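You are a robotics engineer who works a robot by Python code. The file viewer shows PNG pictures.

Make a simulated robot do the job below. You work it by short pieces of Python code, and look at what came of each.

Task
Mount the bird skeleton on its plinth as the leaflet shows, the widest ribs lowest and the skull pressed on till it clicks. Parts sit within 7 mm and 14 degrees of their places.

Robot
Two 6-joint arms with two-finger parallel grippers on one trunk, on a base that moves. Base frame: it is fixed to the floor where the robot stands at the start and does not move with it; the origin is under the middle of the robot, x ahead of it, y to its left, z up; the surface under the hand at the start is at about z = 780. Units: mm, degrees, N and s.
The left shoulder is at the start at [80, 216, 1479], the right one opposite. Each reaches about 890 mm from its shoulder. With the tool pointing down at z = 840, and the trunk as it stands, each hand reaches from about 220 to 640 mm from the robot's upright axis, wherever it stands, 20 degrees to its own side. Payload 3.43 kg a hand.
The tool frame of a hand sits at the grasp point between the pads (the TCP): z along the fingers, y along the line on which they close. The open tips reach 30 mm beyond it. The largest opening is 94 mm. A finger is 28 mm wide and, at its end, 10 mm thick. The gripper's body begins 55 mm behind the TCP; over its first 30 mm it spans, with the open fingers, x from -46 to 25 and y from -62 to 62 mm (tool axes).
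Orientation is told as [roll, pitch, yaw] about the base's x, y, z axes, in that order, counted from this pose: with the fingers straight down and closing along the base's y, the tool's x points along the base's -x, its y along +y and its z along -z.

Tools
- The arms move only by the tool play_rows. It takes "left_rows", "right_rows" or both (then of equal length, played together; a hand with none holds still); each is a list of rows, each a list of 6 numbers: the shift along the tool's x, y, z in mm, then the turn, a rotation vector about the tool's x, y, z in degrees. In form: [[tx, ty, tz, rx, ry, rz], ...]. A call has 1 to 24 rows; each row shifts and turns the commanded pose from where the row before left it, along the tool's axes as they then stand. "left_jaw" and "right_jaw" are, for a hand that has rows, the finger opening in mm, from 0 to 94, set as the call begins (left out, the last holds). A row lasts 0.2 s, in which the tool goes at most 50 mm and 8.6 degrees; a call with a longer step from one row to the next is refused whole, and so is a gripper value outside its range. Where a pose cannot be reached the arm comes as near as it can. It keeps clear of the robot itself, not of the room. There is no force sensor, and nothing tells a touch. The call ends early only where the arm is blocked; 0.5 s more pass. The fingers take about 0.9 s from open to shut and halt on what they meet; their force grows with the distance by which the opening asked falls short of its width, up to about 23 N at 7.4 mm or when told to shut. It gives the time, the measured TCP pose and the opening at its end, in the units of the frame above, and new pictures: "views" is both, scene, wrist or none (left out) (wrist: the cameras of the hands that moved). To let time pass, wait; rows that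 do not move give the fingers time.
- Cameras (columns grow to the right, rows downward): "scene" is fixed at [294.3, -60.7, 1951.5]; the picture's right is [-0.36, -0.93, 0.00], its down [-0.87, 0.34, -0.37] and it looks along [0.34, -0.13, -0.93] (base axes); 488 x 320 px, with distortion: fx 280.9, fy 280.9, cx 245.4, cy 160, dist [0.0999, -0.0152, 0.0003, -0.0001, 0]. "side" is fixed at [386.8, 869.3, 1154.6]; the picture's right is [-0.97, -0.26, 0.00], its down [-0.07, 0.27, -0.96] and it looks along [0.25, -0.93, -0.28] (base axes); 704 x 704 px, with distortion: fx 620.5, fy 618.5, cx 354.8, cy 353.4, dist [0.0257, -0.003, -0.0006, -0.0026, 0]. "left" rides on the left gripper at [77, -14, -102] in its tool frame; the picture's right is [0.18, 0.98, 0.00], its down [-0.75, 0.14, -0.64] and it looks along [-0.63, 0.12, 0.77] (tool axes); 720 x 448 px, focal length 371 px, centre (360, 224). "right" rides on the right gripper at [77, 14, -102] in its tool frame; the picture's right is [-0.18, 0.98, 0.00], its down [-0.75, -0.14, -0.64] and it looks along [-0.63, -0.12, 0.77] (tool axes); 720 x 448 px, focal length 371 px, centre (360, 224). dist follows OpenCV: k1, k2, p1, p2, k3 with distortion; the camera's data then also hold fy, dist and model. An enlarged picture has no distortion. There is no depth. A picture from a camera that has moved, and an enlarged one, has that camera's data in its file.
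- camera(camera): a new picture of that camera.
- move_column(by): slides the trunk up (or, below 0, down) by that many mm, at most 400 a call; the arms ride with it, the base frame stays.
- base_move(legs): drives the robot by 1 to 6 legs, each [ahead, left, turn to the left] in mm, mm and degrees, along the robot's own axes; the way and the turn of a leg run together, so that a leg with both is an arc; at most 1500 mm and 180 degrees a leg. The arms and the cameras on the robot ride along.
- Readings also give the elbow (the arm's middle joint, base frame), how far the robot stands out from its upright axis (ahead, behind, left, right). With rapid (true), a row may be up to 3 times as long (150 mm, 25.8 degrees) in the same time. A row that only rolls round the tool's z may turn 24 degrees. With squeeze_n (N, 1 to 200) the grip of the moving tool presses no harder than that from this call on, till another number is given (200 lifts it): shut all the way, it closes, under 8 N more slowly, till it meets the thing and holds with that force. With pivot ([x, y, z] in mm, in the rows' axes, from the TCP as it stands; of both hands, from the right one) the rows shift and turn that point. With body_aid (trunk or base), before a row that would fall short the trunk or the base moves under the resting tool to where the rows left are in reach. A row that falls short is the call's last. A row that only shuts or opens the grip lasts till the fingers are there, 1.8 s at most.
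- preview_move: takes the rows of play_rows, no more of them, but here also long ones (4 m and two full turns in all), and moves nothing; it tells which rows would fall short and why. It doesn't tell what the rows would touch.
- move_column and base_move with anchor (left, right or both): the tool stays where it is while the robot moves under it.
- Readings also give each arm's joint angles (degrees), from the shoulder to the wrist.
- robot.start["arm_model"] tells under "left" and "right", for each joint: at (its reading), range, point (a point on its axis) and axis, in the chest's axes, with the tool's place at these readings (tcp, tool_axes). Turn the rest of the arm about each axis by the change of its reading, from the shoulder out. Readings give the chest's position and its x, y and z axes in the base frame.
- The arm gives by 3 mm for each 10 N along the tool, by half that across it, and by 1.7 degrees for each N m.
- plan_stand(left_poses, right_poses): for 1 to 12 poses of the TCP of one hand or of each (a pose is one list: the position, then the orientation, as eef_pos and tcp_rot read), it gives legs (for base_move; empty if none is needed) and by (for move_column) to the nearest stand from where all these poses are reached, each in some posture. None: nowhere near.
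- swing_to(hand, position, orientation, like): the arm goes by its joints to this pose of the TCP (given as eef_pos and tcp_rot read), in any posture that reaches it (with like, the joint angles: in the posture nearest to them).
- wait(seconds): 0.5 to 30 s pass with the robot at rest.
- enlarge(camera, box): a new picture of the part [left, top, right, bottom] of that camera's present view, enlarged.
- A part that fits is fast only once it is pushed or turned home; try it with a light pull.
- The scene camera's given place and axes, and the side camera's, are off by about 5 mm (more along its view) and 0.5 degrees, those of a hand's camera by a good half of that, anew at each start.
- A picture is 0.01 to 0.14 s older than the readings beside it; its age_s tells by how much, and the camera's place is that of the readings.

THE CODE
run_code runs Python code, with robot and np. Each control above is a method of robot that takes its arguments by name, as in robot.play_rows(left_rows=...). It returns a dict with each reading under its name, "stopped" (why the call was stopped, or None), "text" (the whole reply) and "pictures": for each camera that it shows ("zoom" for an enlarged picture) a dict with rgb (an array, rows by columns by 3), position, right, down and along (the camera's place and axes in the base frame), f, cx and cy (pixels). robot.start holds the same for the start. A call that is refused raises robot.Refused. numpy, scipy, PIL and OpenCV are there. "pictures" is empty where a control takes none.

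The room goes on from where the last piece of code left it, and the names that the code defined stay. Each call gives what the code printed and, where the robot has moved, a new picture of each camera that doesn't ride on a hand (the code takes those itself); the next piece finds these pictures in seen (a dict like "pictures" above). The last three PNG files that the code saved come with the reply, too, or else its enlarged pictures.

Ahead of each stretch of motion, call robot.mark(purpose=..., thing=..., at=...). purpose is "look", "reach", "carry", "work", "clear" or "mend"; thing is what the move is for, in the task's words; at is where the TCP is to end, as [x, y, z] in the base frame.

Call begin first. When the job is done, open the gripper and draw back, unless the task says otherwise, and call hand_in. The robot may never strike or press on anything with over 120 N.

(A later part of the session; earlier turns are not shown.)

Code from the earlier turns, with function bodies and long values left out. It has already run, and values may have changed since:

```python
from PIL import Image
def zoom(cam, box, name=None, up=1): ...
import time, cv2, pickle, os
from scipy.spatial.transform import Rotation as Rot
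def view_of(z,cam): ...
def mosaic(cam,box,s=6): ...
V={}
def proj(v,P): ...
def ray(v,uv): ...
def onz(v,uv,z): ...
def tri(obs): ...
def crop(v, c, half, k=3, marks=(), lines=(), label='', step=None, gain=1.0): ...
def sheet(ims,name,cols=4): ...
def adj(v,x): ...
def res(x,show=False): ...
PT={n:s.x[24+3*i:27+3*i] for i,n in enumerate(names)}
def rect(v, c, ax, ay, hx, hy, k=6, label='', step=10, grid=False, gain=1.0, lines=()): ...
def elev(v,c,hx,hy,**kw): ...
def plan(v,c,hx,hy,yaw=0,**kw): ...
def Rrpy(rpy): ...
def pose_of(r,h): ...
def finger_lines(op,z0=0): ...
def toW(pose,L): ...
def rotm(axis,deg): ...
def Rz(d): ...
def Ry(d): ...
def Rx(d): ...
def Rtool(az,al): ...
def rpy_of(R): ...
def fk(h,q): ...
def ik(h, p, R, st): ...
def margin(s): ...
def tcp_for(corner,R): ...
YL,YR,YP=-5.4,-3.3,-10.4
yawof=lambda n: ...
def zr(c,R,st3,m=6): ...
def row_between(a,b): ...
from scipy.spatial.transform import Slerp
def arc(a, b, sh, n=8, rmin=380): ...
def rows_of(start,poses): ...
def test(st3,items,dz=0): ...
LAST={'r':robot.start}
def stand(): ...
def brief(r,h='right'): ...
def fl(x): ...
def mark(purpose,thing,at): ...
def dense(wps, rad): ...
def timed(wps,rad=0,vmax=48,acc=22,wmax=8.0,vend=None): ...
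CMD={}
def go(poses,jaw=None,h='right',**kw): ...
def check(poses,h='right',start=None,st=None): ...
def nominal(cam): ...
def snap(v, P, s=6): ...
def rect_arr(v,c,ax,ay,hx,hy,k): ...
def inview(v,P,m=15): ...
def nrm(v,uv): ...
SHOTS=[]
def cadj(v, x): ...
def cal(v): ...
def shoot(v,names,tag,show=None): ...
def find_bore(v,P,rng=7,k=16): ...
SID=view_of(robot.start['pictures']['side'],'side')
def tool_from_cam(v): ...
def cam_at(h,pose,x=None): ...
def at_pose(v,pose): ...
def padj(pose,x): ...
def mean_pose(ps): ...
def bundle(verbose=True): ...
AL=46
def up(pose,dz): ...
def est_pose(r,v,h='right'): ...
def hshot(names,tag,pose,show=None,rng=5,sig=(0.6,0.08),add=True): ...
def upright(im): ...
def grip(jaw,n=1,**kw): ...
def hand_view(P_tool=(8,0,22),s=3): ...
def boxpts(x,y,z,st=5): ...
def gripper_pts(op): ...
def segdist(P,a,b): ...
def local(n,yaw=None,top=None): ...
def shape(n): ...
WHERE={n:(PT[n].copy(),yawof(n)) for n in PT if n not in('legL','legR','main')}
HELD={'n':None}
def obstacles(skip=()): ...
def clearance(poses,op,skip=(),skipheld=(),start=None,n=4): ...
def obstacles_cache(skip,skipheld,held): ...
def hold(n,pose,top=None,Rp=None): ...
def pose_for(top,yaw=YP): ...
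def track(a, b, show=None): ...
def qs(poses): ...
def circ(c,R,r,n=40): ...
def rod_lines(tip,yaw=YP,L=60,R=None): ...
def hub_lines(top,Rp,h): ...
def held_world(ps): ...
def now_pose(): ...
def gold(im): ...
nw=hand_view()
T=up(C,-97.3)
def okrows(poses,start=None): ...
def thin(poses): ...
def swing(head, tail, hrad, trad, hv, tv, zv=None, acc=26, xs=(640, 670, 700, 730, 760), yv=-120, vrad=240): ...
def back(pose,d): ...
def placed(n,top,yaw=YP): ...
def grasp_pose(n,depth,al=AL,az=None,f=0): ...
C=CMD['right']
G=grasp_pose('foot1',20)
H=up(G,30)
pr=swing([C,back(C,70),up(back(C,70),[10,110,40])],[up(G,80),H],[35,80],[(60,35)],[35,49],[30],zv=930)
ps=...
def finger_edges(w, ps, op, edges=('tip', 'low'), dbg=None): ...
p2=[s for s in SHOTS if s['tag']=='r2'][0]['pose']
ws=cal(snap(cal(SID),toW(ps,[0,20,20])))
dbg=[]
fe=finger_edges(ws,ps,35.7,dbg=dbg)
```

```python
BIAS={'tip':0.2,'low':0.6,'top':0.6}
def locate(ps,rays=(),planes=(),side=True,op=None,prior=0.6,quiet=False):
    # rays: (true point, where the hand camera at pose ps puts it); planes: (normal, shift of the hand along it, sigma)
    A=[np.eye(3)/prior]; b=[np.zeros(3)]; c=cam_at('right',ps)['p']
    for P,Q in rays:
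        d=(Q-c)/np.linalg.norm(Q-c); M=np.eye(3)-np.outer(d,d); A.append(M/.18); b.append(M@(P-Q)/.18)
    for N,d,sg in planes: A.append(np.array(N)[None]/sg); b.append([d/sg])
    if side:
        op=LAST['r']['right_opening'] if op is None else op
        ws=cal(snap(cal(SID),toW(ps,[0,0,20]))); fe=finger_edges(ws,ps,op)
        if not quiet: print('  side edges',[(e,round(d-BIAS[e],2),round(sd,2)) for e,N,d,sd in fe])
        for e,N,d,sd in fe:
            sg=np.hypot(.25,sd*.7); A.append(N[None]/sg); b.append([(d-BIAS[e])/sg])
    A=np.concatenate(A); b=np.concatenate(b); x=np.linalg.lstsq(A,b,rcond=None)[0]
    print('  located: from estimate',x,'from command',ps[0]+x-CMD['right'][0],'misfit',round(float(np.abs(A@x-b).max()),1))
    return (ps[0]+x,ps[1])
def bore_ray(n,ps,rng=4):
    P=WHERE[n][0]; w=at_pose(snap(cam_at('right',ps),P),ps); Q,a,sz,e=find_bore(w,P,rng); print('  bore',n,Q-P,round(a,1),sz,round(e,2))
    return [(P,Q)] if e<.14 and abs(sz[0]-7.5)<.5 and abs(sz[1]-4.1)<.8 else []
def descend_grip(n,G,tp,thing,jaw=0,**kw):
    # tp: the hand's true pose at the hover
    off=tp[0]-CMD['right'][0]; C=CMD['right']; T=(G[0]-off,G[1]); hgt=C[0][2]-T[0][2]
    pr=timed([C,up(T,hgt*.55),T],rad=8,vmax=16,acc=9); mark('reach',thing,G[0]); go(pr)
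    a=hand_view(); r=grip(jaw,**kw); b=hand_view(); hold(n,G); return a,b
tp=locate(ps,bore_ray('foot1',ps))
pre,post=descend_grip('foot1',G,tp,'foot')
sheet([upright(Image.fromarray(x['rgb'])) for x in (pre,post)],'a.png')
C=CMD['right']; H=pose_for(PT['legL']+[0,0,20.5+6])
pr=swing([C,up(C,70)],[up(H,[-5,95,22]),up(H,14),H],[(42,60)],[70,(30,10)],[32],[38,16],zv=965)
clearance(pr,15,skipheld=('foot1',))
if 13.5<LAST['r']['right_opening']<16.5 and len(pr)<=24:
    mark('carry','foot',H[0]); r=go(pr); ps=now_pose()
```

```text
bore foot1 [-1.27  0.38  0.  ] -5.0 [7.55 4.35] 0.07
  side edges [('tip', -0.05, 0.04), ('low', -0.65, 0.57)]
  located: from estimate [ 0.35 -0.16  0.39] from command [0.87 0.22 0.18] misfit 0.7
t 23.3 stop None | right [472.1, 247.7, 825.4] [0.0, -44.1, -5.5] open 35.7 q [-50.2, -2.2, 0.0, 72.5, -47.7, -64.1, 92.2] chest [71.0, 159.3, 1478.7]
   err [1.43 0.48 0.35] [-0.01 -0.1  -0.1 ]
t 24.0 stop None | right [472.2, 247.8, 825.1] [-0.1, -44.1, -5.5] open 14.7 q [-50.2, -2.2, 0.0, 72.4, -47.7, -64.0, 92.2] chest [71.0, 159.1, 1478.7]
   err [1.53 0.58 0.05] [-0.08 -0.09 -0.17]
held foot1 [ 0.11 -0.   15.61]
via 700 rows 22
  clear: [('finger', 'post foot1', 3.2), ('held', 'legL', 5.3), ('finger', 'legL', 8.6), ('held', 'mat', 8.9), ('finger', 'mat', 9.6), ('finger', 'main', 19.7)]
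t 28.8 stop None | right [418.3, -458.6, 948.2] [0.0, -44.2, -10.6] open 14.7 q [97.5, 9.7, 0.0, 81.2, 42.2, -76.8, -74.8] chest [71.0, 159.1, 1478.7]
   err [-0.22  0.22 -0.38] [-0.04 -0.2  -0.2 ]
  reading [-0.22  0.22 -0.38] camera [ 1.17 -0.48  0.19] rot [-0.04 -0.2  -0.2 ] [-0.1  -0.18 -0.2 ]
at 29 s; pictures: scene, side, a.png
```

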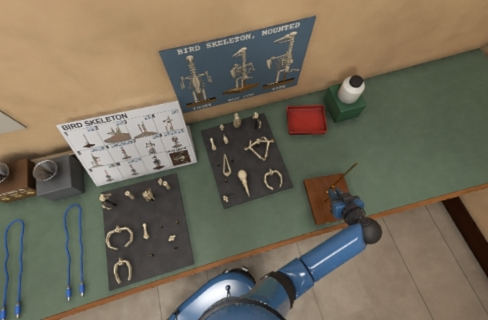

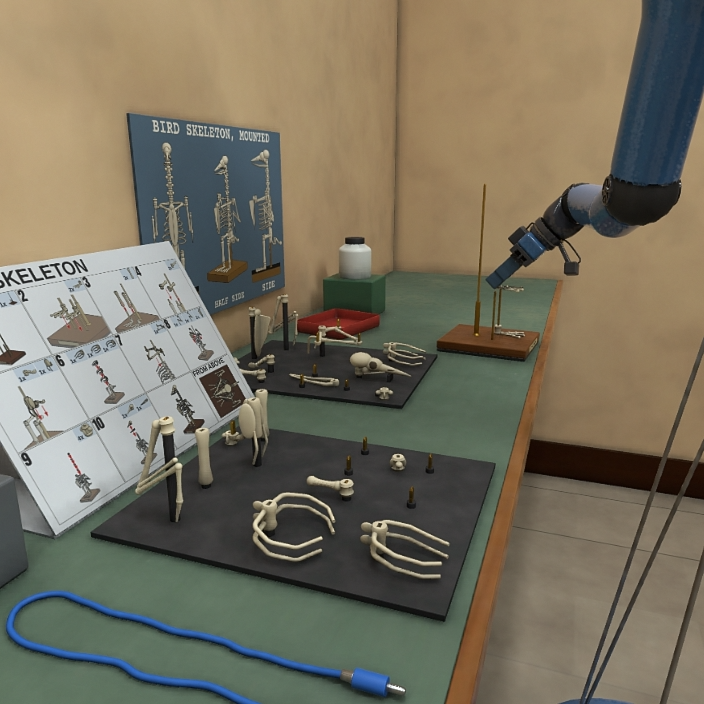

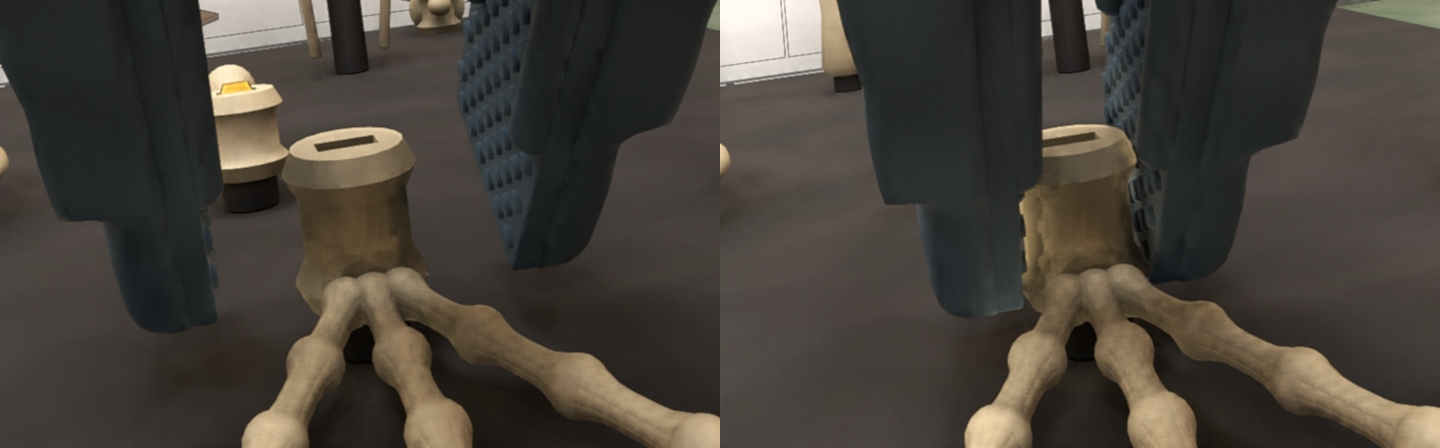

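```python
def hcat(ims,name):
    S_=Image.new('RGB',(sum(i.width for i in ims),max(i.height for i in ims))); x=0
    for i in ims: S_.paste(i,(x,0)); x+=i.width
    S_.save(name)
def align(tip,h,ps,name='a.png',yaw=YP,zr=(-8,32),k=14,xr=14,sx=(-20,20),gain=1.6):
    tp=locate(ps,side=True); c=cam_at('right',tp); top,Rp=held_world(tp); G_=(0,255,0)
    rl=[(l,G_) for l in rod_lines(tip,yaw)]
    wh=at_pose(snap(c,tip+[0,0,np.mean(zr)],min(6,175/(zr[1]-zr[0]))),tp)
    a=elev(wh,tip,(-xr,xr),zr,k=k,step=2,gain=gain,lines=rl+hub_lines(top,Rp,h))
    ws=cal(snap(cal(SID),tip))
    d=elev(ws,tip,sx,zr,k=k,step=2,gain=gain,lines=rl+hub_lines(top,Rp,h)[:4])
    hcat([a,d],name); e=top-Rp[:,2]*h-tip
    print('  bottom of the bore from the tip',e,'tilt',np.degrees(Rp[:2,2])); return tp,e,wh,ws
tp,e,wh,ws=align(PT['legL'],20.5,ps)
```

```text
side edges [('tip', -0.8, 0.09), ('low', 0.2, 0.37)]
  located: from estimate [-0.56 -0.25  0.33] from command [-0.24 -0.33  0.26] misfit 0.9
  bottom of the bore from the tip [-0.18 -0.38  6.29] tilt [-0.13  0.05]
at 29 s; pictures: a.png
```

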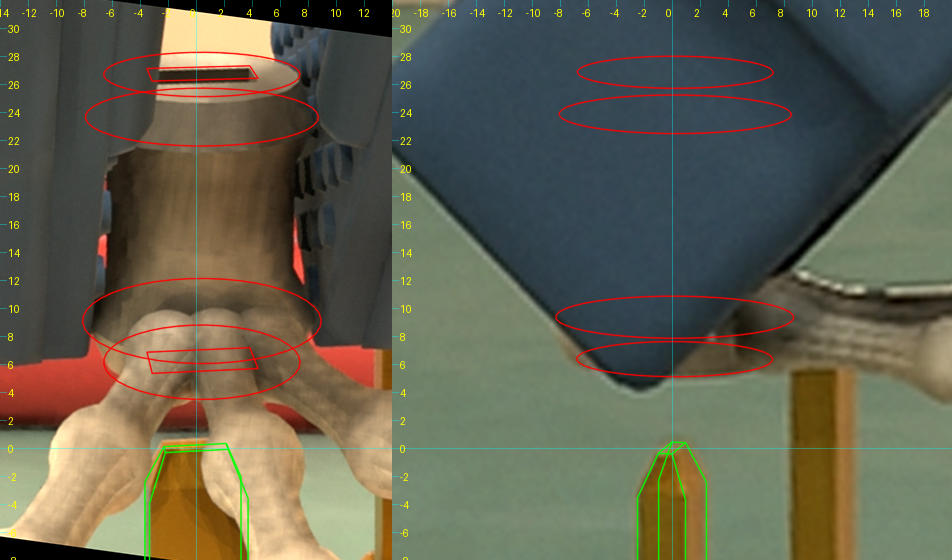

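```python
def thread(dxy,gap,total,thing,v=24,slow=6):
    C=CMD['right']; d=np.r_[dxy,0.]; T=up(C,d+[0,0,-total])
    wp=[C,up(C,d+[0,0,-gap*.5]),up(C,d+[0,0,-gap-5]),T] if total>gap+6 else [C,up(C,d+[0,0,-gap*.5]),T]
    pr=timed(wp,rad=[1.5,0][:len(wp)-2],vmax=[7,slow,v][:len(wp)-1],acc=8); assert len(pr)<=24
    ok,t=okrows(pr); assert ok,t
    mark('carry',thing,T[0]); return go(pr)
thread([0.15,0.1],6.3,6.3+910.8-804.3-0.3,'foot')
a=upright(Image.fromarray(hand_view()['rgb'])); ps=now_pose(); print(held_world(ps)[0]); a.save('a.png')
```

```text
t 30.9 stop None | right [419.6, -458.9, 837.0] [-0.1, -44.0, -10.5] open 14.7 q [97.3, 16.2, 0.0, 51.1, 48.7, -60.1, -92.6] chest [69.9, 160.6, 1477.9]
   err [ 0.93 -0.18  0.92] [-0.07  0.01 -0.17]
  reading [ 0.93 -0.18  0.92] camera [-0.35  0.26 -0.57] rot [-0.07  0.01 -0.17] [ 0.02  0.08 -0.16]
[ 429.45 -460.66  824.89]
at 31 s; pictures: scene, side, a.png
```

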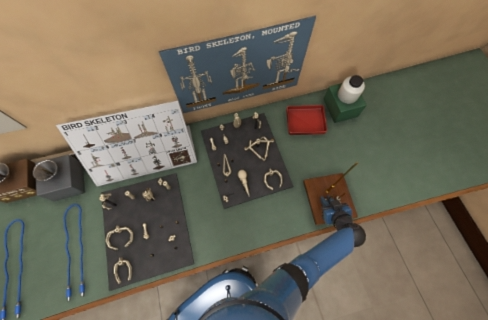

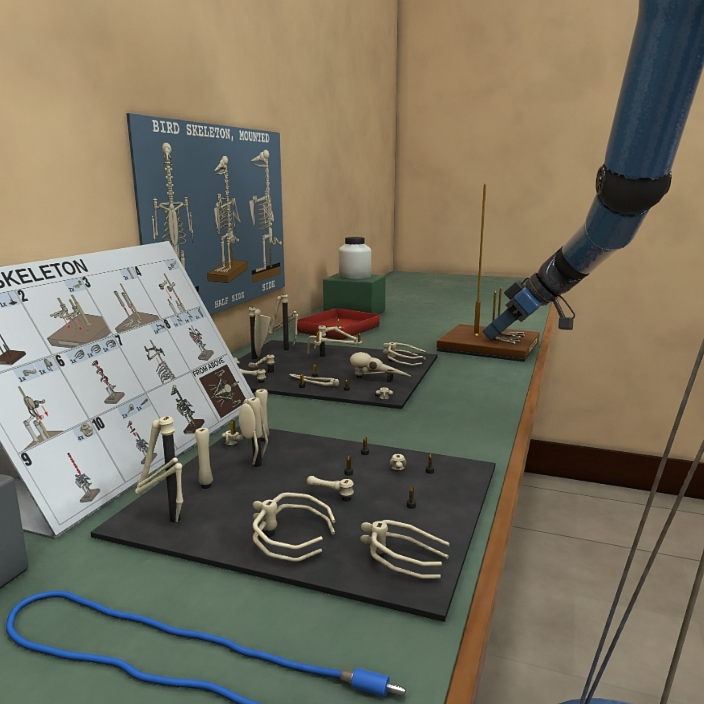

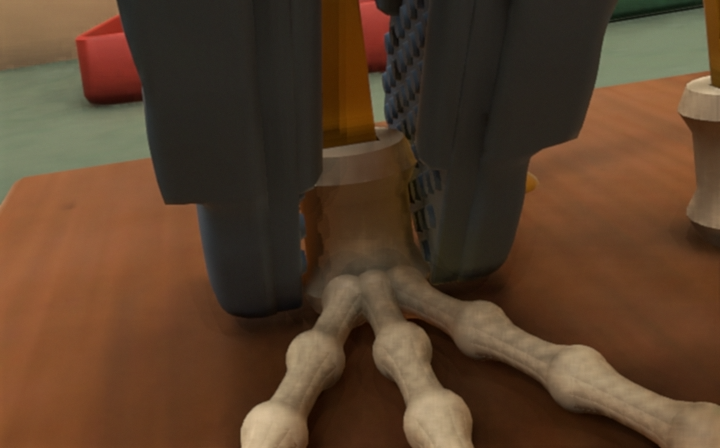

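```python
mark('clear','foot',CMD['right'][0]); grip(36); placed('foot1',np.r_[PT['legL'][:2],824.8])
OFF=np.array([0.5,0,0.2])
C=CMD['right']; G=grasp_pose('shin2',54); T=up(G,-OFF)
pr=swing([C,back(C,70),up(back(C,70),[25,70,35])],[up(T,[-25,0,75]),T],[35,60],[(90,50)],[35,49],[24],zv=925,yv=-150)
clearance(pr,36)
print(len(pr))
```

```text
t 32.2 stop None | right [419.9, -458.5, 836.6] [0.0, -44.0, -10.5] open 35.6 q [97.4, 16.1, 0.0, 51.2, 48.8, -60.1, -92.7] chest [70.7, 160.2, 1477.6]
   err [1.23 0.22 0.52] [ 0.  -0.  -0.1]
via 670 rows 21
  clear: [('finger', 'shin2', 6.6), ('finger', 'foot1', 9.4), ('body', 'pelvis', 13.3), ('finger', 'legR', 13.6), ('finger', 'post shin2', 13.9), ('finger', 'legL', 14.2), ('finger', 'foot2', 15.5), ('body', 'legL', 16.0)]
21
at 32 s; pictures: scene, side
```

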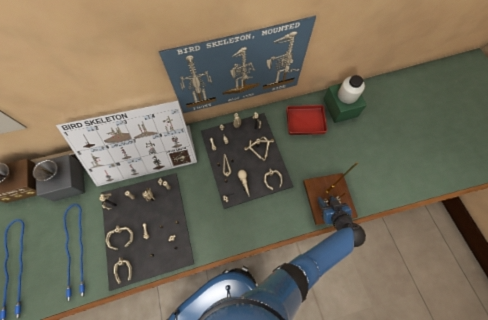

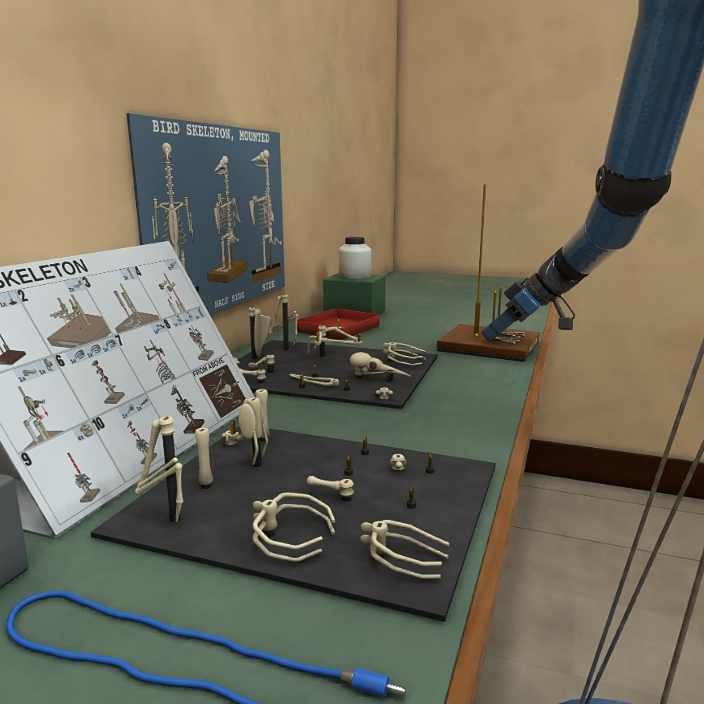

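```python
pr=swing([C,back(C,70),up(back(C,70),[25,70,35])],[up(T,[-45,4,80]),T],[35,60],[(80,35)],[35,49],[24],zv=925,yv=-150)
clearance(pr,36)
mark('reach','shin',G[0]); r=go(pr); ps=now_pose()
def showpick(n,h,ps,name='a.png',zr=None,k=9,xr=22,side=True):
    top=WHERE[n][0]; Rp=Rz(WHERE[n][1]); zr=zr or (-h-8,8)
    wh=at_pose(snap(cam_at('right',ps),top+[0,0,np.mean(zr)],min(6,150/(zr[1]-zr[0]))),ps)
    a=elev(wh,top,(-xr,xr),zr,k=k,step=5,gain=1.4,lines=hub_lines(top,Rp,h))
    ws=cal(snap(cal(SID),top+[0,0,np.mean(zr)],5))
    b=elev(ws,top,(-30,30),zr,k=k,step=5,gain=1.4,lines=[(toW(ps,L),(0,200,255)) for L in finger_lines(LAST['r']['right_opening'])[:4]])
    hcat([a,b],name)
tp=locate(ps); showpick('shin2',68.3,tp)
```

```text
via 670 rows 21
  clear: [('finger', 'foot1', 9.4), ('finger', 'shin2', 9.4), ('body', 'pelvis', 13.3), ('finger', 'legR', 13.6), ('finger', 'post shin2', 14.0), ('finger', 'legL', 14.0), ('finger', 'foot2', 15.5), ('body', 'legL', 16.2)]
t 36.9 stop None | right [708.3, 119.5, 837.9] [0.0, -44.0, -5.4] open 35.6 q [-6.8, 10.6, 0.0, 59.4, -35.8, -35.4, 52.4] chest [71.2, 160.4, 1477.6]
   err [ 2.48 -0.67 -0.83] [-0. -0.  0.]
  reading [ 2.48 -0.67 -0.83] camera [ 0.98 -0.88  0.27] rot [-0. -0.  0.] [ 0.04  0.09 -0.12]
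  side edges []
  located: from estimate [0. 0. 0.] from command [ 1.16 -0.52 -0.19] misfit 0.0
at 37 s; pictures: scene, side, a.png
```

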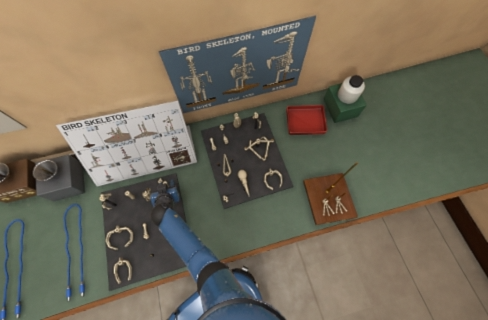

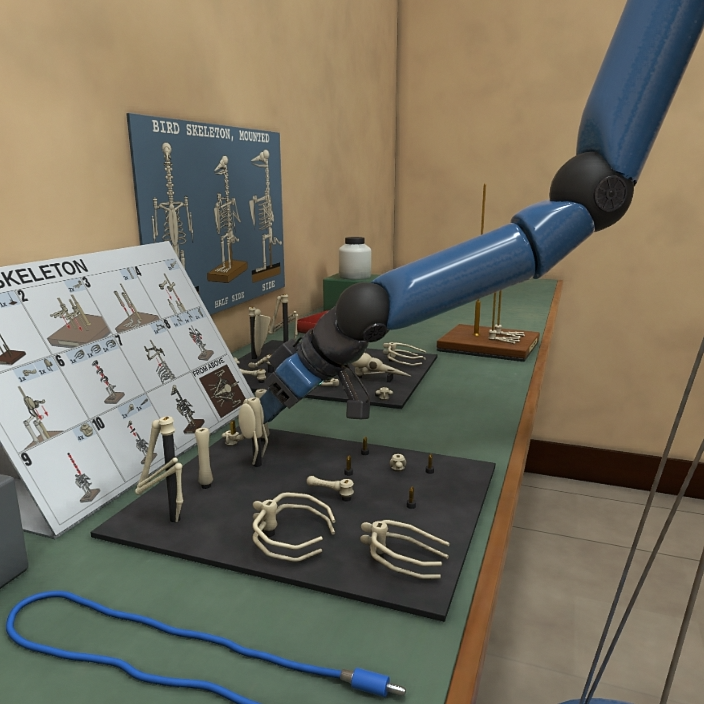

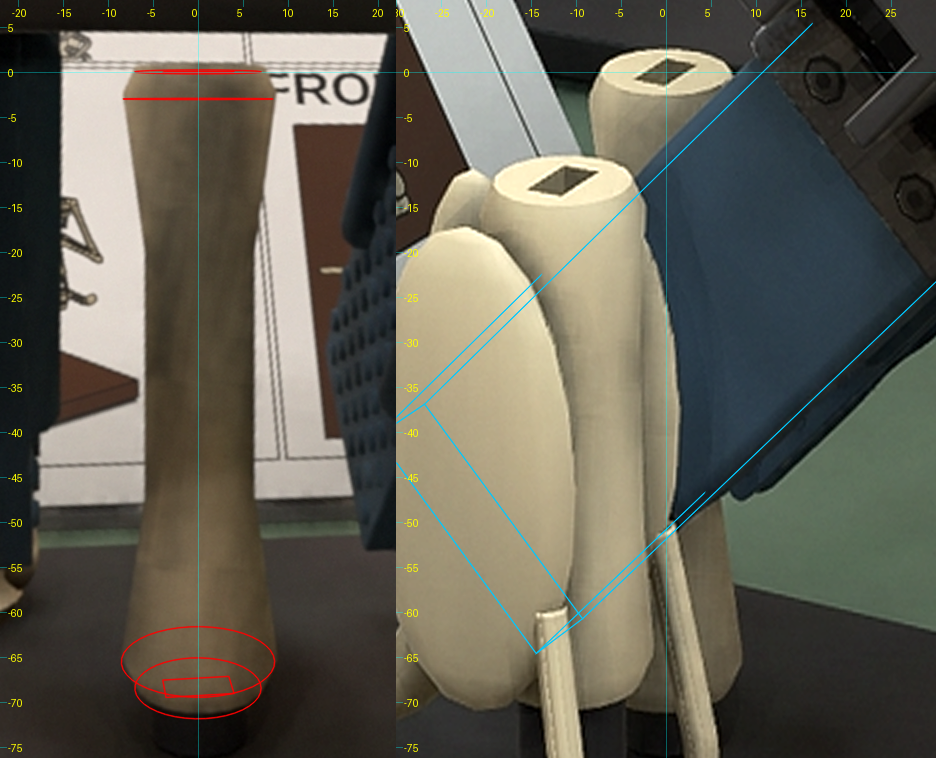

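```python
def pose_for(top,yaw=YP):
    # keeps the commanded lean of the hand, turns it about the upright only
    R=Rz(yaw-HELD['yaw'])@HELD['R0']; return (np.asarray(top,float)-R@HELD['p'],R)
def take(n,tp,thing,jaw=0,centre=True,**kw):
    mark('reach',thing,CMD['right'][0]); r=grip(jaw,**kw); hold(n,(tp[0],CMD['right'][1]))
    if centre: HELD['p'][1]=0
    HELD['yaw']=WHERE[n][1]; HELD['R0']=CMD['right'][1]; return r['right_opening']
op=take('shin2',up(tp,-0.8),'shin'); post=hand_view(s=2)
C=CMD['right']; H=up(pose_for(PT['legR']+[0,0,68.3+6]),-OFF*[1,1,1])
pr=swing([C,up(C,80)],[up(H,[-5,95,22]),up(H,14),H],[(48,70)],[70,(30,10)],[30],[38,16],zv=975,yv=-150)
clearance(pr,op,skipheld=('shin2',))
if 9<op<16.5 and len(pr)<=24:
    mark('carry','shin',H[0]); r=go(pr); ps=now_pose()
    tp,e,wh,ws=align(PT['legR'],68.3,ps,zr=(-8,80),k=9)
```

```text
t 37.6 stop None | right [705.6, 120.5, 837.7] [0.0, -44.0, -5.3] open 15.9 q [-6.9, 10.4, 0.0, 59.6, -35.8, -35.4, 52.5] chest [70.6, 160.4, 1477.6]
   err [-0.22  0.33 -1.03] [-0.   0.   0.1]
held shin2 [-23.83   0.46 -10.19]
via 640 rows 20
  clear: [('finger', 'post shin2', 3.9), ('held', 'legR', 5.1), ('held', 'mat', 10.0), ('body', 'pelvis', 15.1), ('finger', 'main', 19.3), ('finger', 'legR', 19.8), ('finger', 'mat', 23.4), ('finger', 'vertB', 24.4)]
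t 42.1 stop None | right [409.5, -509.2, 960.7] [-0.3, -44.0, -10.3] open 15.7 q [99.6, 17.9, 0.0, 72.2, 42.6, -77.7, -77.1] chest [70.9, 160.3, 1477.6]
   err [ 0.17  0.8  -0.3 ] [-0.21  0.04 -0.11]
  reading [ 0.17  0.8  -0.3 ] camera [-1.03  0.23  0.77] rot [-0.21  0.04 -0.11] [-0.03 -0.02 -0.11]
  side edges [('tip', -0.65, 0.07), ('low', 0.95, 0.37)]
  located: from estimate [-0.86 -0.19 -0.14] from command [-1.15  0.16  0.01] misfit 1.4
  bottom of the bore from the tip [-1.65  0.09  5.81] tilt [0.01 0.08]
at 42 s; pictures: scene, side, a.png
```

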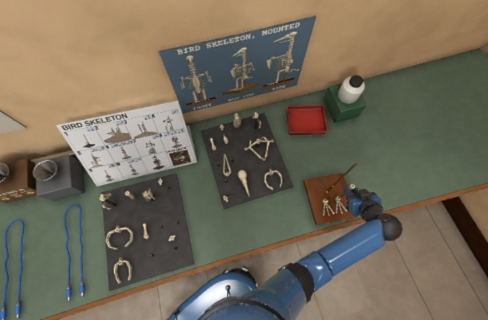

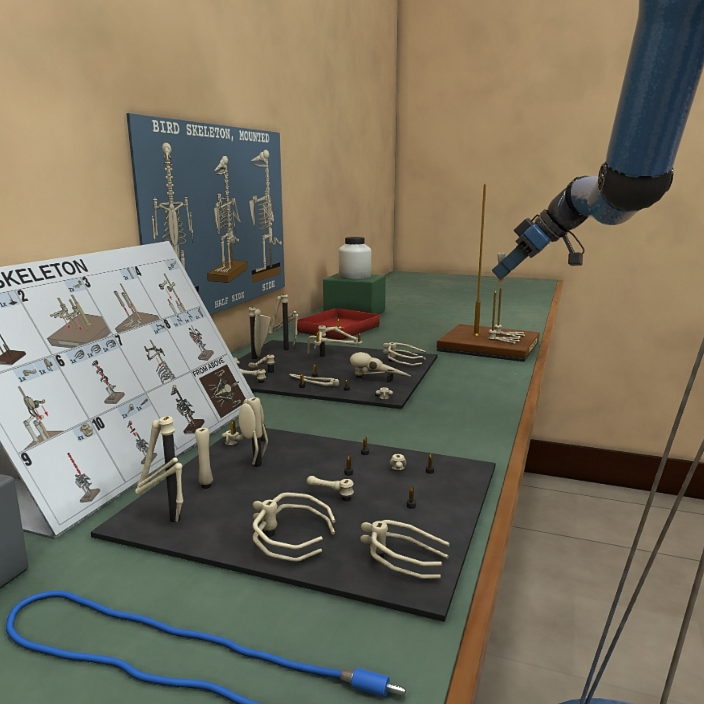

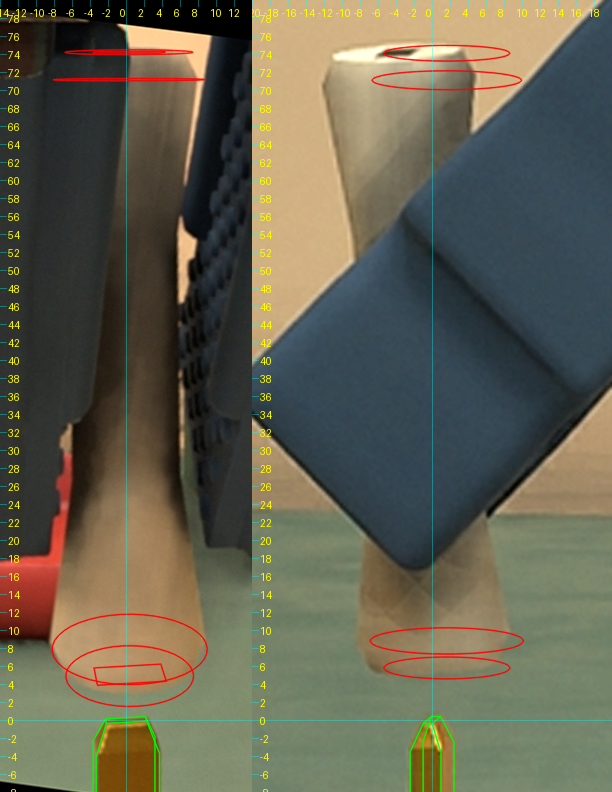

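```python
tip=PT['legR']; rl=[(l,(0,255,0)) for l in rod_lines(tip)]
a=[elev(w,tip,(-13,13),z,k=14,step=2,gain=1.5,grid=True,lines=rl) for w in (wh,ws) for z in ((-5,21),(54,80))]
hcat(a,'a.png')
sheet([upright(Image.fromarray(x['rgb'])) for x in (post,hand_view(s=2))],'b.png')
```

```text
at 42 s; pictures: a.png, b.png
```

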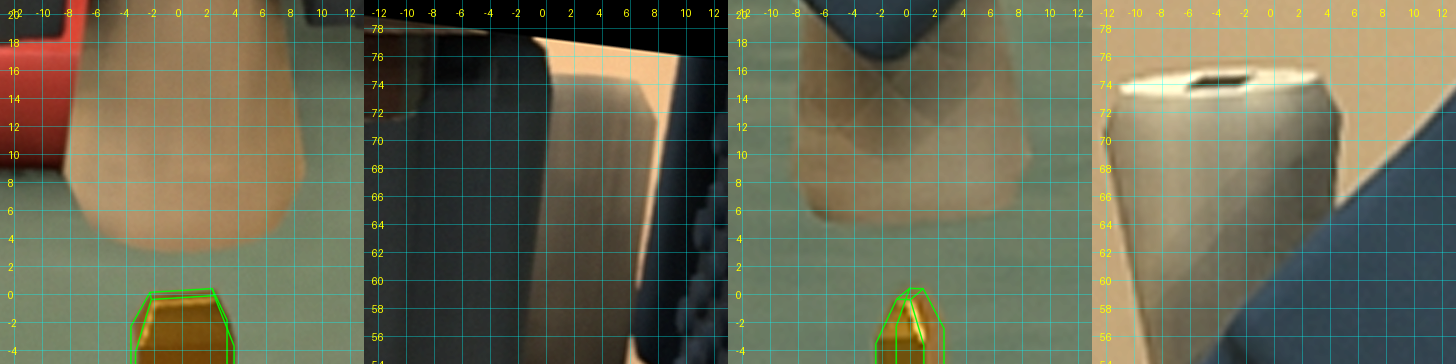

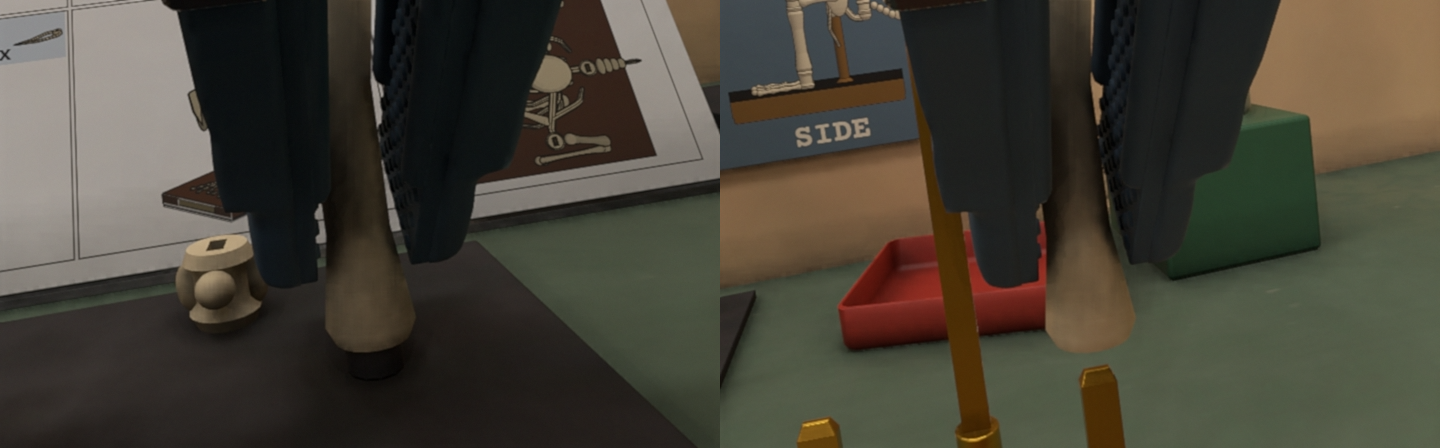

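```python
def about(pose,B,Q,shift=(0,0,0)): return (B+Q@(pose[0]-B)+np.asarray(shift,float),Q@pose[1])
def thread2(B,Q,dxy,gap,total,thing,v=24,slow=6):
    # turn by Q about the bore's mouth B and shift by dxy during the first half of the gap, then straight down
    C=CMD['right']; A=about(C,B,Q,np.r_[dxy,-gap*.5]); T=up(A,-(total-gap*.5))
    wp=[C,A,up(A,-gap*.5-5),T] if total>gap+6 else [C,A,T]
    pr=timed(wp,rad=[1.0,0][:len(wp)-2],vmax=[10,slow,v][:len(wp)-1],acc=8); assert len(pr)<=24
    ok,t=okrows(pr); assert ok,t
    mark('carry',thing,T[0]); return go(pr)
fw=Rz(YP)@[1,0,0]; lf=Rz(YP)@[0,1,0]
thread2(tip+[-0.85,0,5.8],rotm(lf,-3.7),(0.85*fw)[:2],5.8,5.8+12,'shin')
ps=now_pose(); ws=cal(snap(cal(SID),tip)); wh=at_pose(snap(cam_at('right',ps),tip+[0,0,15],2),ps)
hcat([elev(w,tip,(-16,16),(-25,62),k=9,step=4,gain=1.5,grid=True) for w in (wh,ws)],'a.png')
```

```text
t 43.5 stop None | right [406.6, -509.2, 942.3] [-0.1, -47.7, -10.4] open 15.7 q [101.0, 18.1, 0.0, 66.8, 47.4, -74.4, -82.6] chest [70.8, 159.9, 1477.6]
   err [-0.76  0.44 -0.18] [-0.07  0.01 -0.07]
  reading [-0.76  0.44 -0.18] camera [ 0.49 -0.34  0.02] rot [-0.07  0.01 -0.07] [-0.06  0.12  0.02]
at 44 s; pictures: scene, side, a.png
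```

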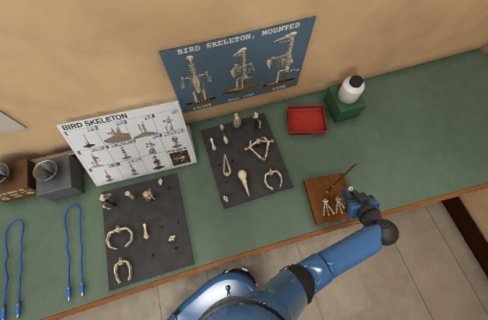

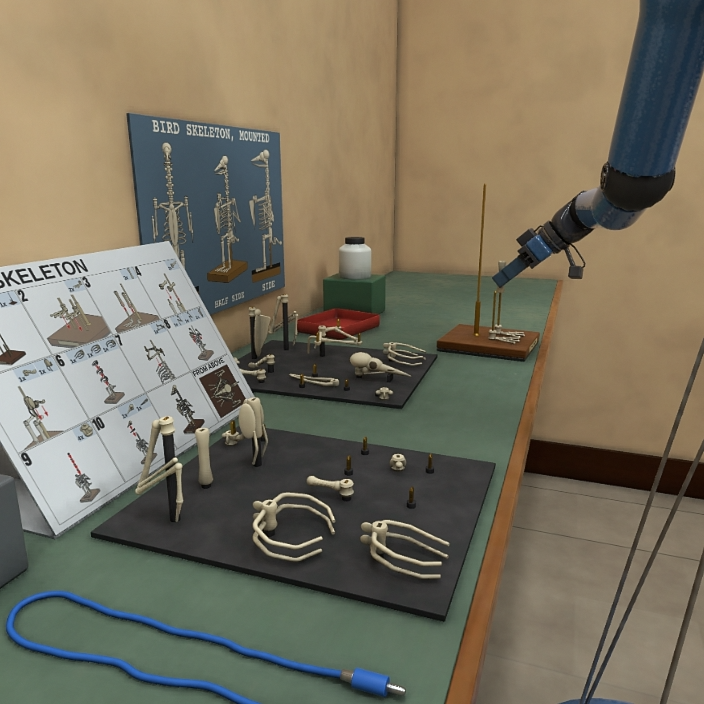

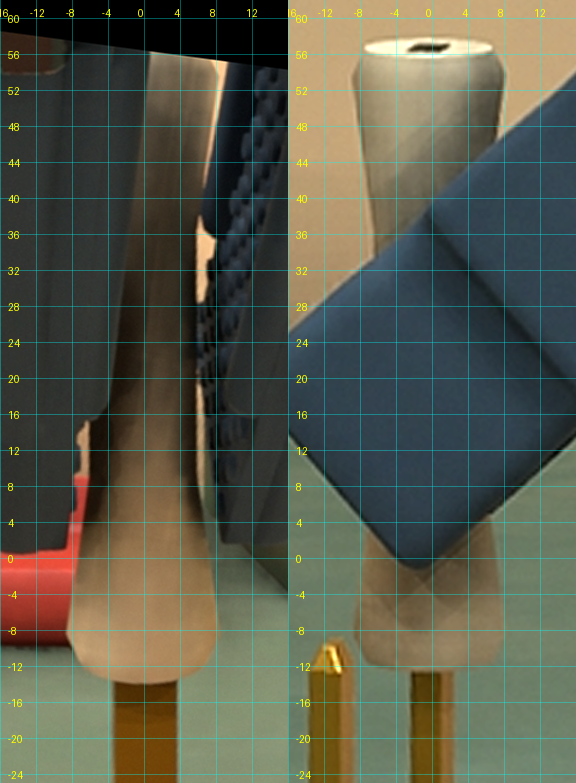

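```python
def slide(d,thing,v=24,purpose='carry'):
    C=CMD['right']; T=up(C,-d); pr=timed([C,T],vmax=v,acc=8); ok,t=okrows(pr); assert ok,t
    mark(purpose,thing,T[0]); return go(pr)
slide(74.3,'shin')
ps=now_pose(); ws=cal(snap(cal(SID),tip-[0,0,50])); wh=at_pose(snap(cam_at('right',ps),np.r_[tip[:2],835],3),ps)
b0=np.r_[tip[:2],824.8]
hcat([elev(w,b0,(-16,16),(-25,90),k=6,step=4,gain=1.5) for w in (wh,ws)],'a.png')
```

```text
t 45.4 stop None | right [407.8, -509.9, 868.0] [-0.1, -47.8, -10.3] open 15.7 q [101.0, 24.1, 0.0, 43.3, 52.8, -63.1, -97.1] chest [70.2, 160.2, 1477.6]
   err [ 0.44 -0.26 -0.18] [-0.08 -0.09  0.03]
  reading [ 0.44 -0.26 -0.18] camera [-0.45  0.3   1.18] rot [-0.08 -0.09  0.03] [-0.09 -0.08 -0.1 ]
at 45 s; pictures: scene, side, a.png
```

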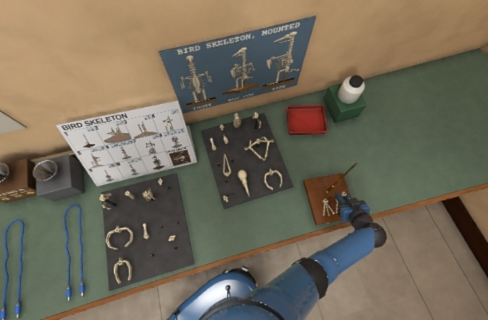

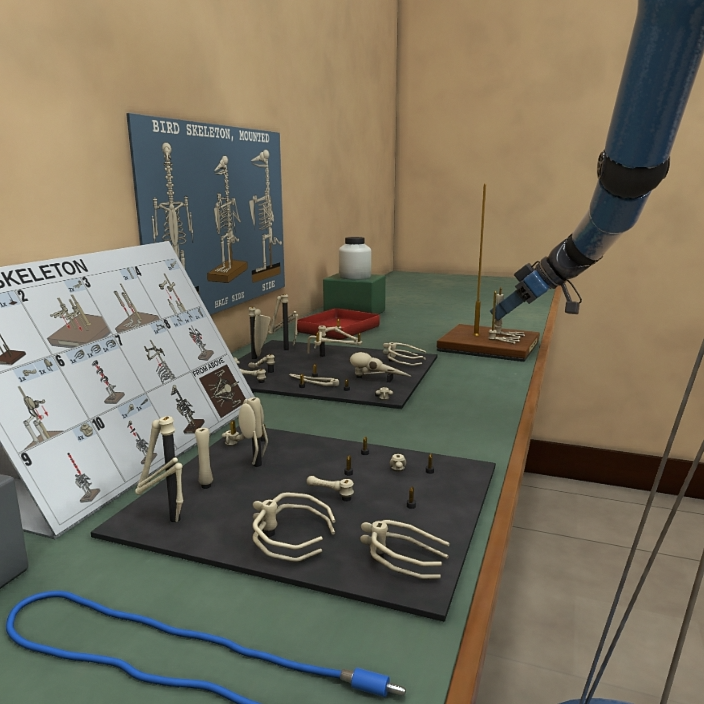

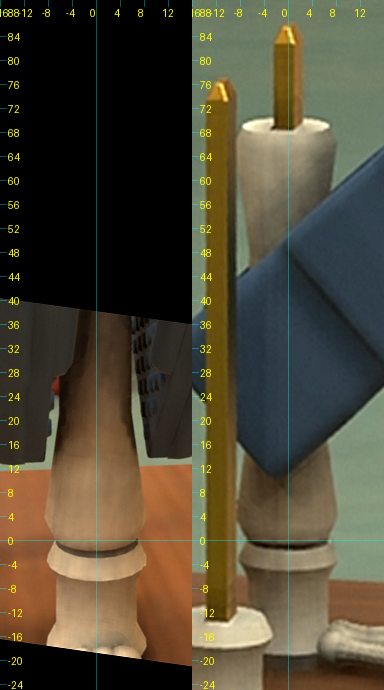

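```python
mark('clear','shin',CMD['right'][0]); grip(36); placed('shin2',np.r_[PT['legR'][:2],893.1])
C=CMD['right']; G=grasp_pose('shin1',58); T=up(G,-OFF+[0,0,0.5])
pr=swing([C,back(C,70),up(back(C,70),[15,110,30])],[up(T,[-75,6,100]),T],[35,70],[(110,45)],[35,49],[26],zv=950,yv=-130)
clearance(pr,36)
```

```text
t 46.1 stop None | right [408.8, -508.2, 868.6] [-0.1, -47.8, -10.3] open 35.7 q [100.9, 24.2, 0.0, 43.0, 52.9, -63.0, -97.2] chest [71.1, 160.1, 1477.6]
   err [1.44 1.44 0.42] [-0.08 -0.09  0.03]
NO PATH own ik
Traceback (most recent call last):
  File "code45", line 5, in <module>
    clearance(pr,36)
    ~~~~~~~~~^^^^^^^
  File "code29", line 65, in clearance
    al=[start or CMD['right']]+list(poses); best={}
                               ~~~~^^^^^^^
TypeError: 'NoneType' object is not iterable
at 46 s; pictures: scene, side
```

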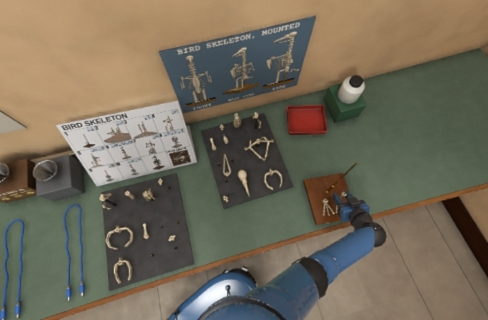

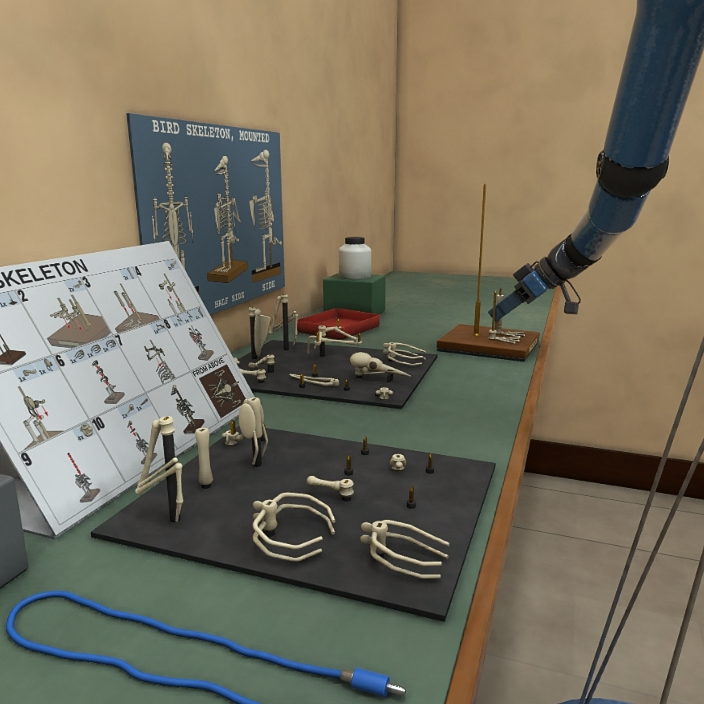

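```python
for p in (back(C,70),up(back(C,70),[15,110,30]),up(T,[-75,6,100]),up(T,25),T):
    s=ik('right',*p,stand()); print(p[0],None if s is None else (np.round(s['q']),round(s['D'])))
s3=stand()[:3]
for n,dep,al in (('shin1',58,46),('thigh1',16,46),('thigh2',16,46),('tail',16,65),('pelvis',30,46),('ribW',30,46),('ribN',30,46),('ribM',30,46),('shoulder',18,46),('wingA',16,46),('wingB',16,46),('breast',14,65),('vertD',17,55)):
    g=grasp_pose(n,dep,al,az=yawof(n)); print(n,[z for z in range(1100,1510,5) if (lambda s: s is not None and s['D']<674)(ik('right',*g,(*s3,z)))][-1])
```

```text
[ 356.44 -500.3   915.29] (array([107.,  16.,  64.,  49., -76., -90.]), 615)
[ 371.44 -390.3   945.29] (array([105.,  -3.,  94.,  47., -81., -80.]), 518)
[644.14 270.69 935.23] (array([-30.,  12.,  76., -38., -63.,  62.]), 583)
[719.14 264.69 860.23] (array([-23.,  29.,  35., -49., -41.,  76.]), 671)
[719.14 264.69 835.23] None
shin1 1455
thigh1 1505
thigh2 1455
tail 1410
pelvis 1505
ribW 1465
ribN 1500
ribM 1505
shoulder 1480
wingA 1485
wingB 1425
breast 1320
vertD 1305
at 46 s; pictures: none, as the robot has not moved
```

```python
def column(by):
    r=robot.move_column(by=float(by)); brief(r)
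    for h in CMD: CMD[h]=up(CMD[h],by)
    p,R=pose_of(r,'right'); print('   err',p-CMD['right'][0],Rot.from_matrix(R@CMD['right'][1].T).as_rotvec(degrees=True)); return r
H=up(T,35)
pr=swing([C,up(C,[-26,8,75]),up(C,[-20,120,100])],[up(T,[-65,6,110]),H],[(20,30),70],[(110,35)],[30,49],[26],zv=965,yv=-130)
clearance(pr+[T],36)
if len(pr)<=24:
    mark('reach','shin',G[0]); r=go(pr); column(-35); ps=now_pose(); tp=locate(ps); showpick('shin1',68.3,tp)
```

```text
via 700 rows 26
  clear: [('finger', 'shin2', 8.2), ('finger', 'shin1', 9.4), ('body', 'pelvis', 10.6), ('finger', 'legR', 11.4), ('finger', 'legL', 13.5), ('finger', 'post shin1', 14.0), ('finger', 'mat', 16.6), ('body', 'wingA', 17.0)]
at 46 s; pictures: scene, side
```

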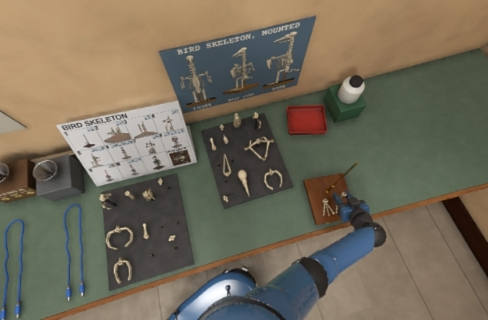

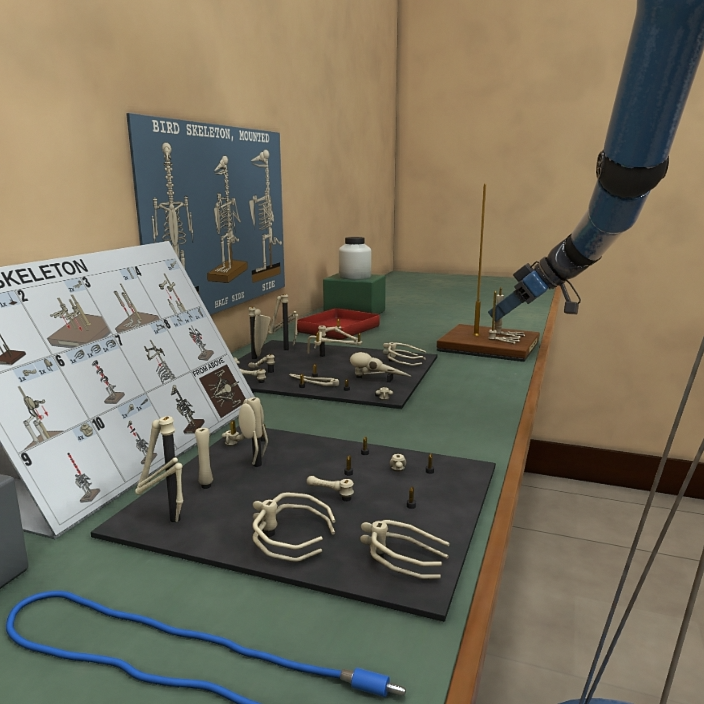

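```python
K=up(C,[-26,6,75]); pr0=timed([C,K],vmax=32,acc=20)
mark('clear','shin',K[0]); go(pr0)
pr=swing([K,up(C,[-20,120,105])],[up(T,[-65,6,110]),H],[70],[(110,35)],[49],[26],zv=965,yv=-130)
clearance(pr+[T],36)
if len(pr)<=24:
    mark('reach','shin',G[0]); r=go(pr); column(-35); ps=now_pose(); tp=locate(ps); showpick('shin1',68.3,tp)
```

```text
t 47.6 stop None | right [381.1, -503.0, 944.0] [-0.1, -47.8, -10.3] open 35.7 q [104.2, 16.5, 0.0, 69.3, 47.6, -77.4, -84.2] chest [70.8, 160.1, 1477.6]
   err [-0.26  0.64  0.82] [-0.08 -0.09  0.03]
via 700 rows 24
  clear: [('finger', 'shin1', 9.4), ('body', 'pelvis', 10.6), ('finger', 'post shin1', 14.0), ('finger', 'mat', 16.6), ('body', 'wingA', 17.0), ('cam', 'ribW', 17.1), ('finger', 'pelvis', 17.7), ('body', 'post wingA', 21.4)]
t 52.9 stop None | right [722.2, 264.6, 871.0] [0.1, -44.2, -5.7] open 35.7 q [-22.3, 26.9, 0.0, 41.0, -45.8, -43.3, 72.5] chest [71.0, 160.4, 1477.6]
   err [ 3.06 -0.09  0.77] [ 0.05 -0.21 -0.23]
t 54.0 stop None | right [721.4, 264.1, 836.5] [0.2, -44.1, -5.7] open 35.7 q [-22.3, 26.7, 0.0, 41.3, -45.6, -43.4, 72.2] chest [68.3, 159.6, 1443.8]
   err [ 2.26 -0.59  1.27] [ 0.13 -0.11 -0.16]
  reading [ 2.26 -0.59  1.27] camera [ 1.92 -0.9   1.34] rot [ 0.13 -0.11 -0.16] [ 0.13 -0.15 -0.18]
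  side edges [('tip', 0.3, 0.86), ('low', -0.25, 0.14)]
  located: from estimate [0.24 0.05 0.05] from command [ 1.63 -0.45  0.93] misfit 0.4
at 54 s; pictures: scene, side, a.png
```

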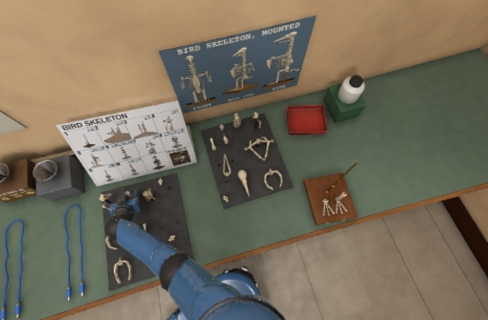

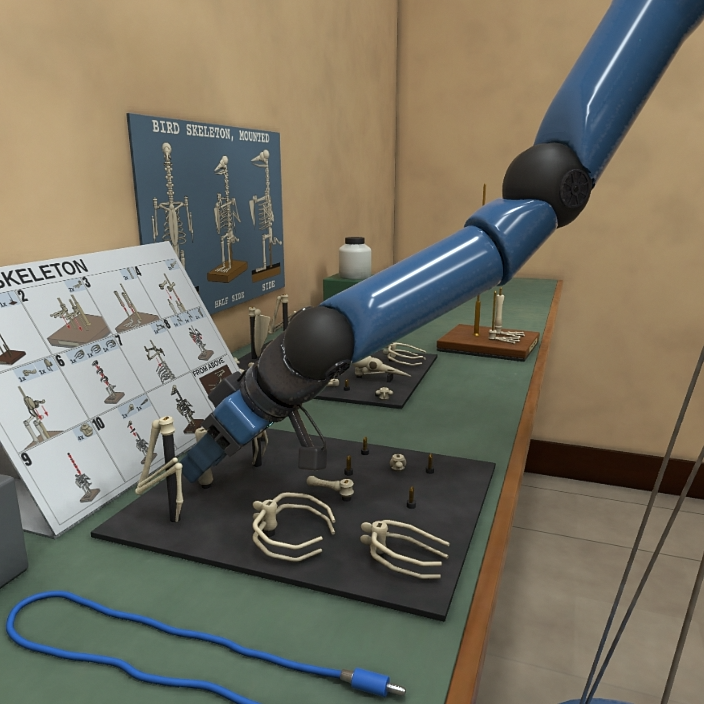

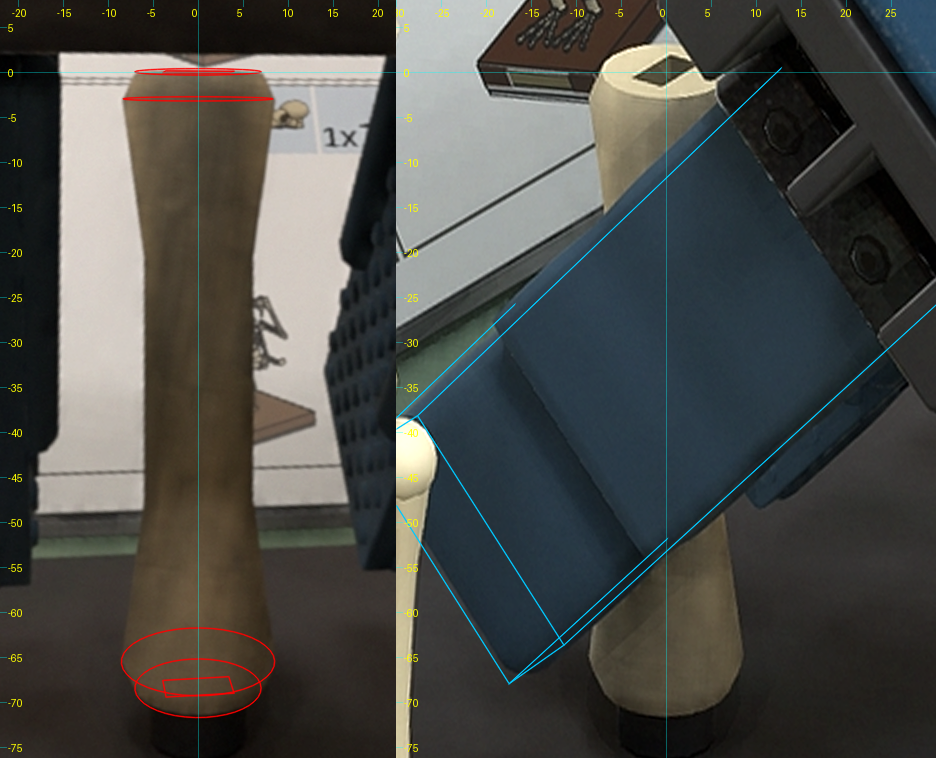

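```python
E=Rot.from_rotvec(np.radians([0.04,-0.04,-0.14])).as_matrix()
CMD['right']=(CMD['right'][0]+[1.7,-0.4,0.7],E@CMD['right'][1]); OFF=np.zeros(3)
op=take('shin1',tp,'shin'); top=WHERE['shin1'][0]
ws=cal(snap(cal(SID),top-[0,0,30],6)); a=elev(ws,top,(-16,16),(-76,8),k=8,step=4,gain=1.4,grid=True)
C=CMD['right']; H=pose_for(PT['legL']+[0,0,68.3+6])
pr=swing([C,up(C,105)],[up(H,[-5,95,22]),up(H,14),H],[(55,70)],[70,(30,10)],[36],[38,16],zv=985,yv=-150)
clearance(pr,op,skipheld=('shin1',)); a.save('a.png')
```

```text
t 54.8 stop None | right [719.7, 265.1, 835.9] [0.0, -44.2, -5.7] open 16.1 q [-22.4, 26.6, 0.0, 41.4, -45.6, -43.5, 72.2] chest [67.8, 160.1, 1443.8]
   err [-1.14  0.81 -0.03] [-0.06 -0.16 -0.16]
held shin1 [-24.6    0.38 -11.64]
via 670 rows 23
  clear: [('finger', 'post shin1', 3.8), ('held', 'legL', 5.3), ('held', 'mat', 8.6), ('body', 'pelvis', 11.8), ('body', 'wingA', 15.4), ('finger', 'main', 18.5), ('finger', 'legL', 18.6), ('body', 'post wingA', 19.9)]
at 55 s; pictures: scene, side, a.png
```

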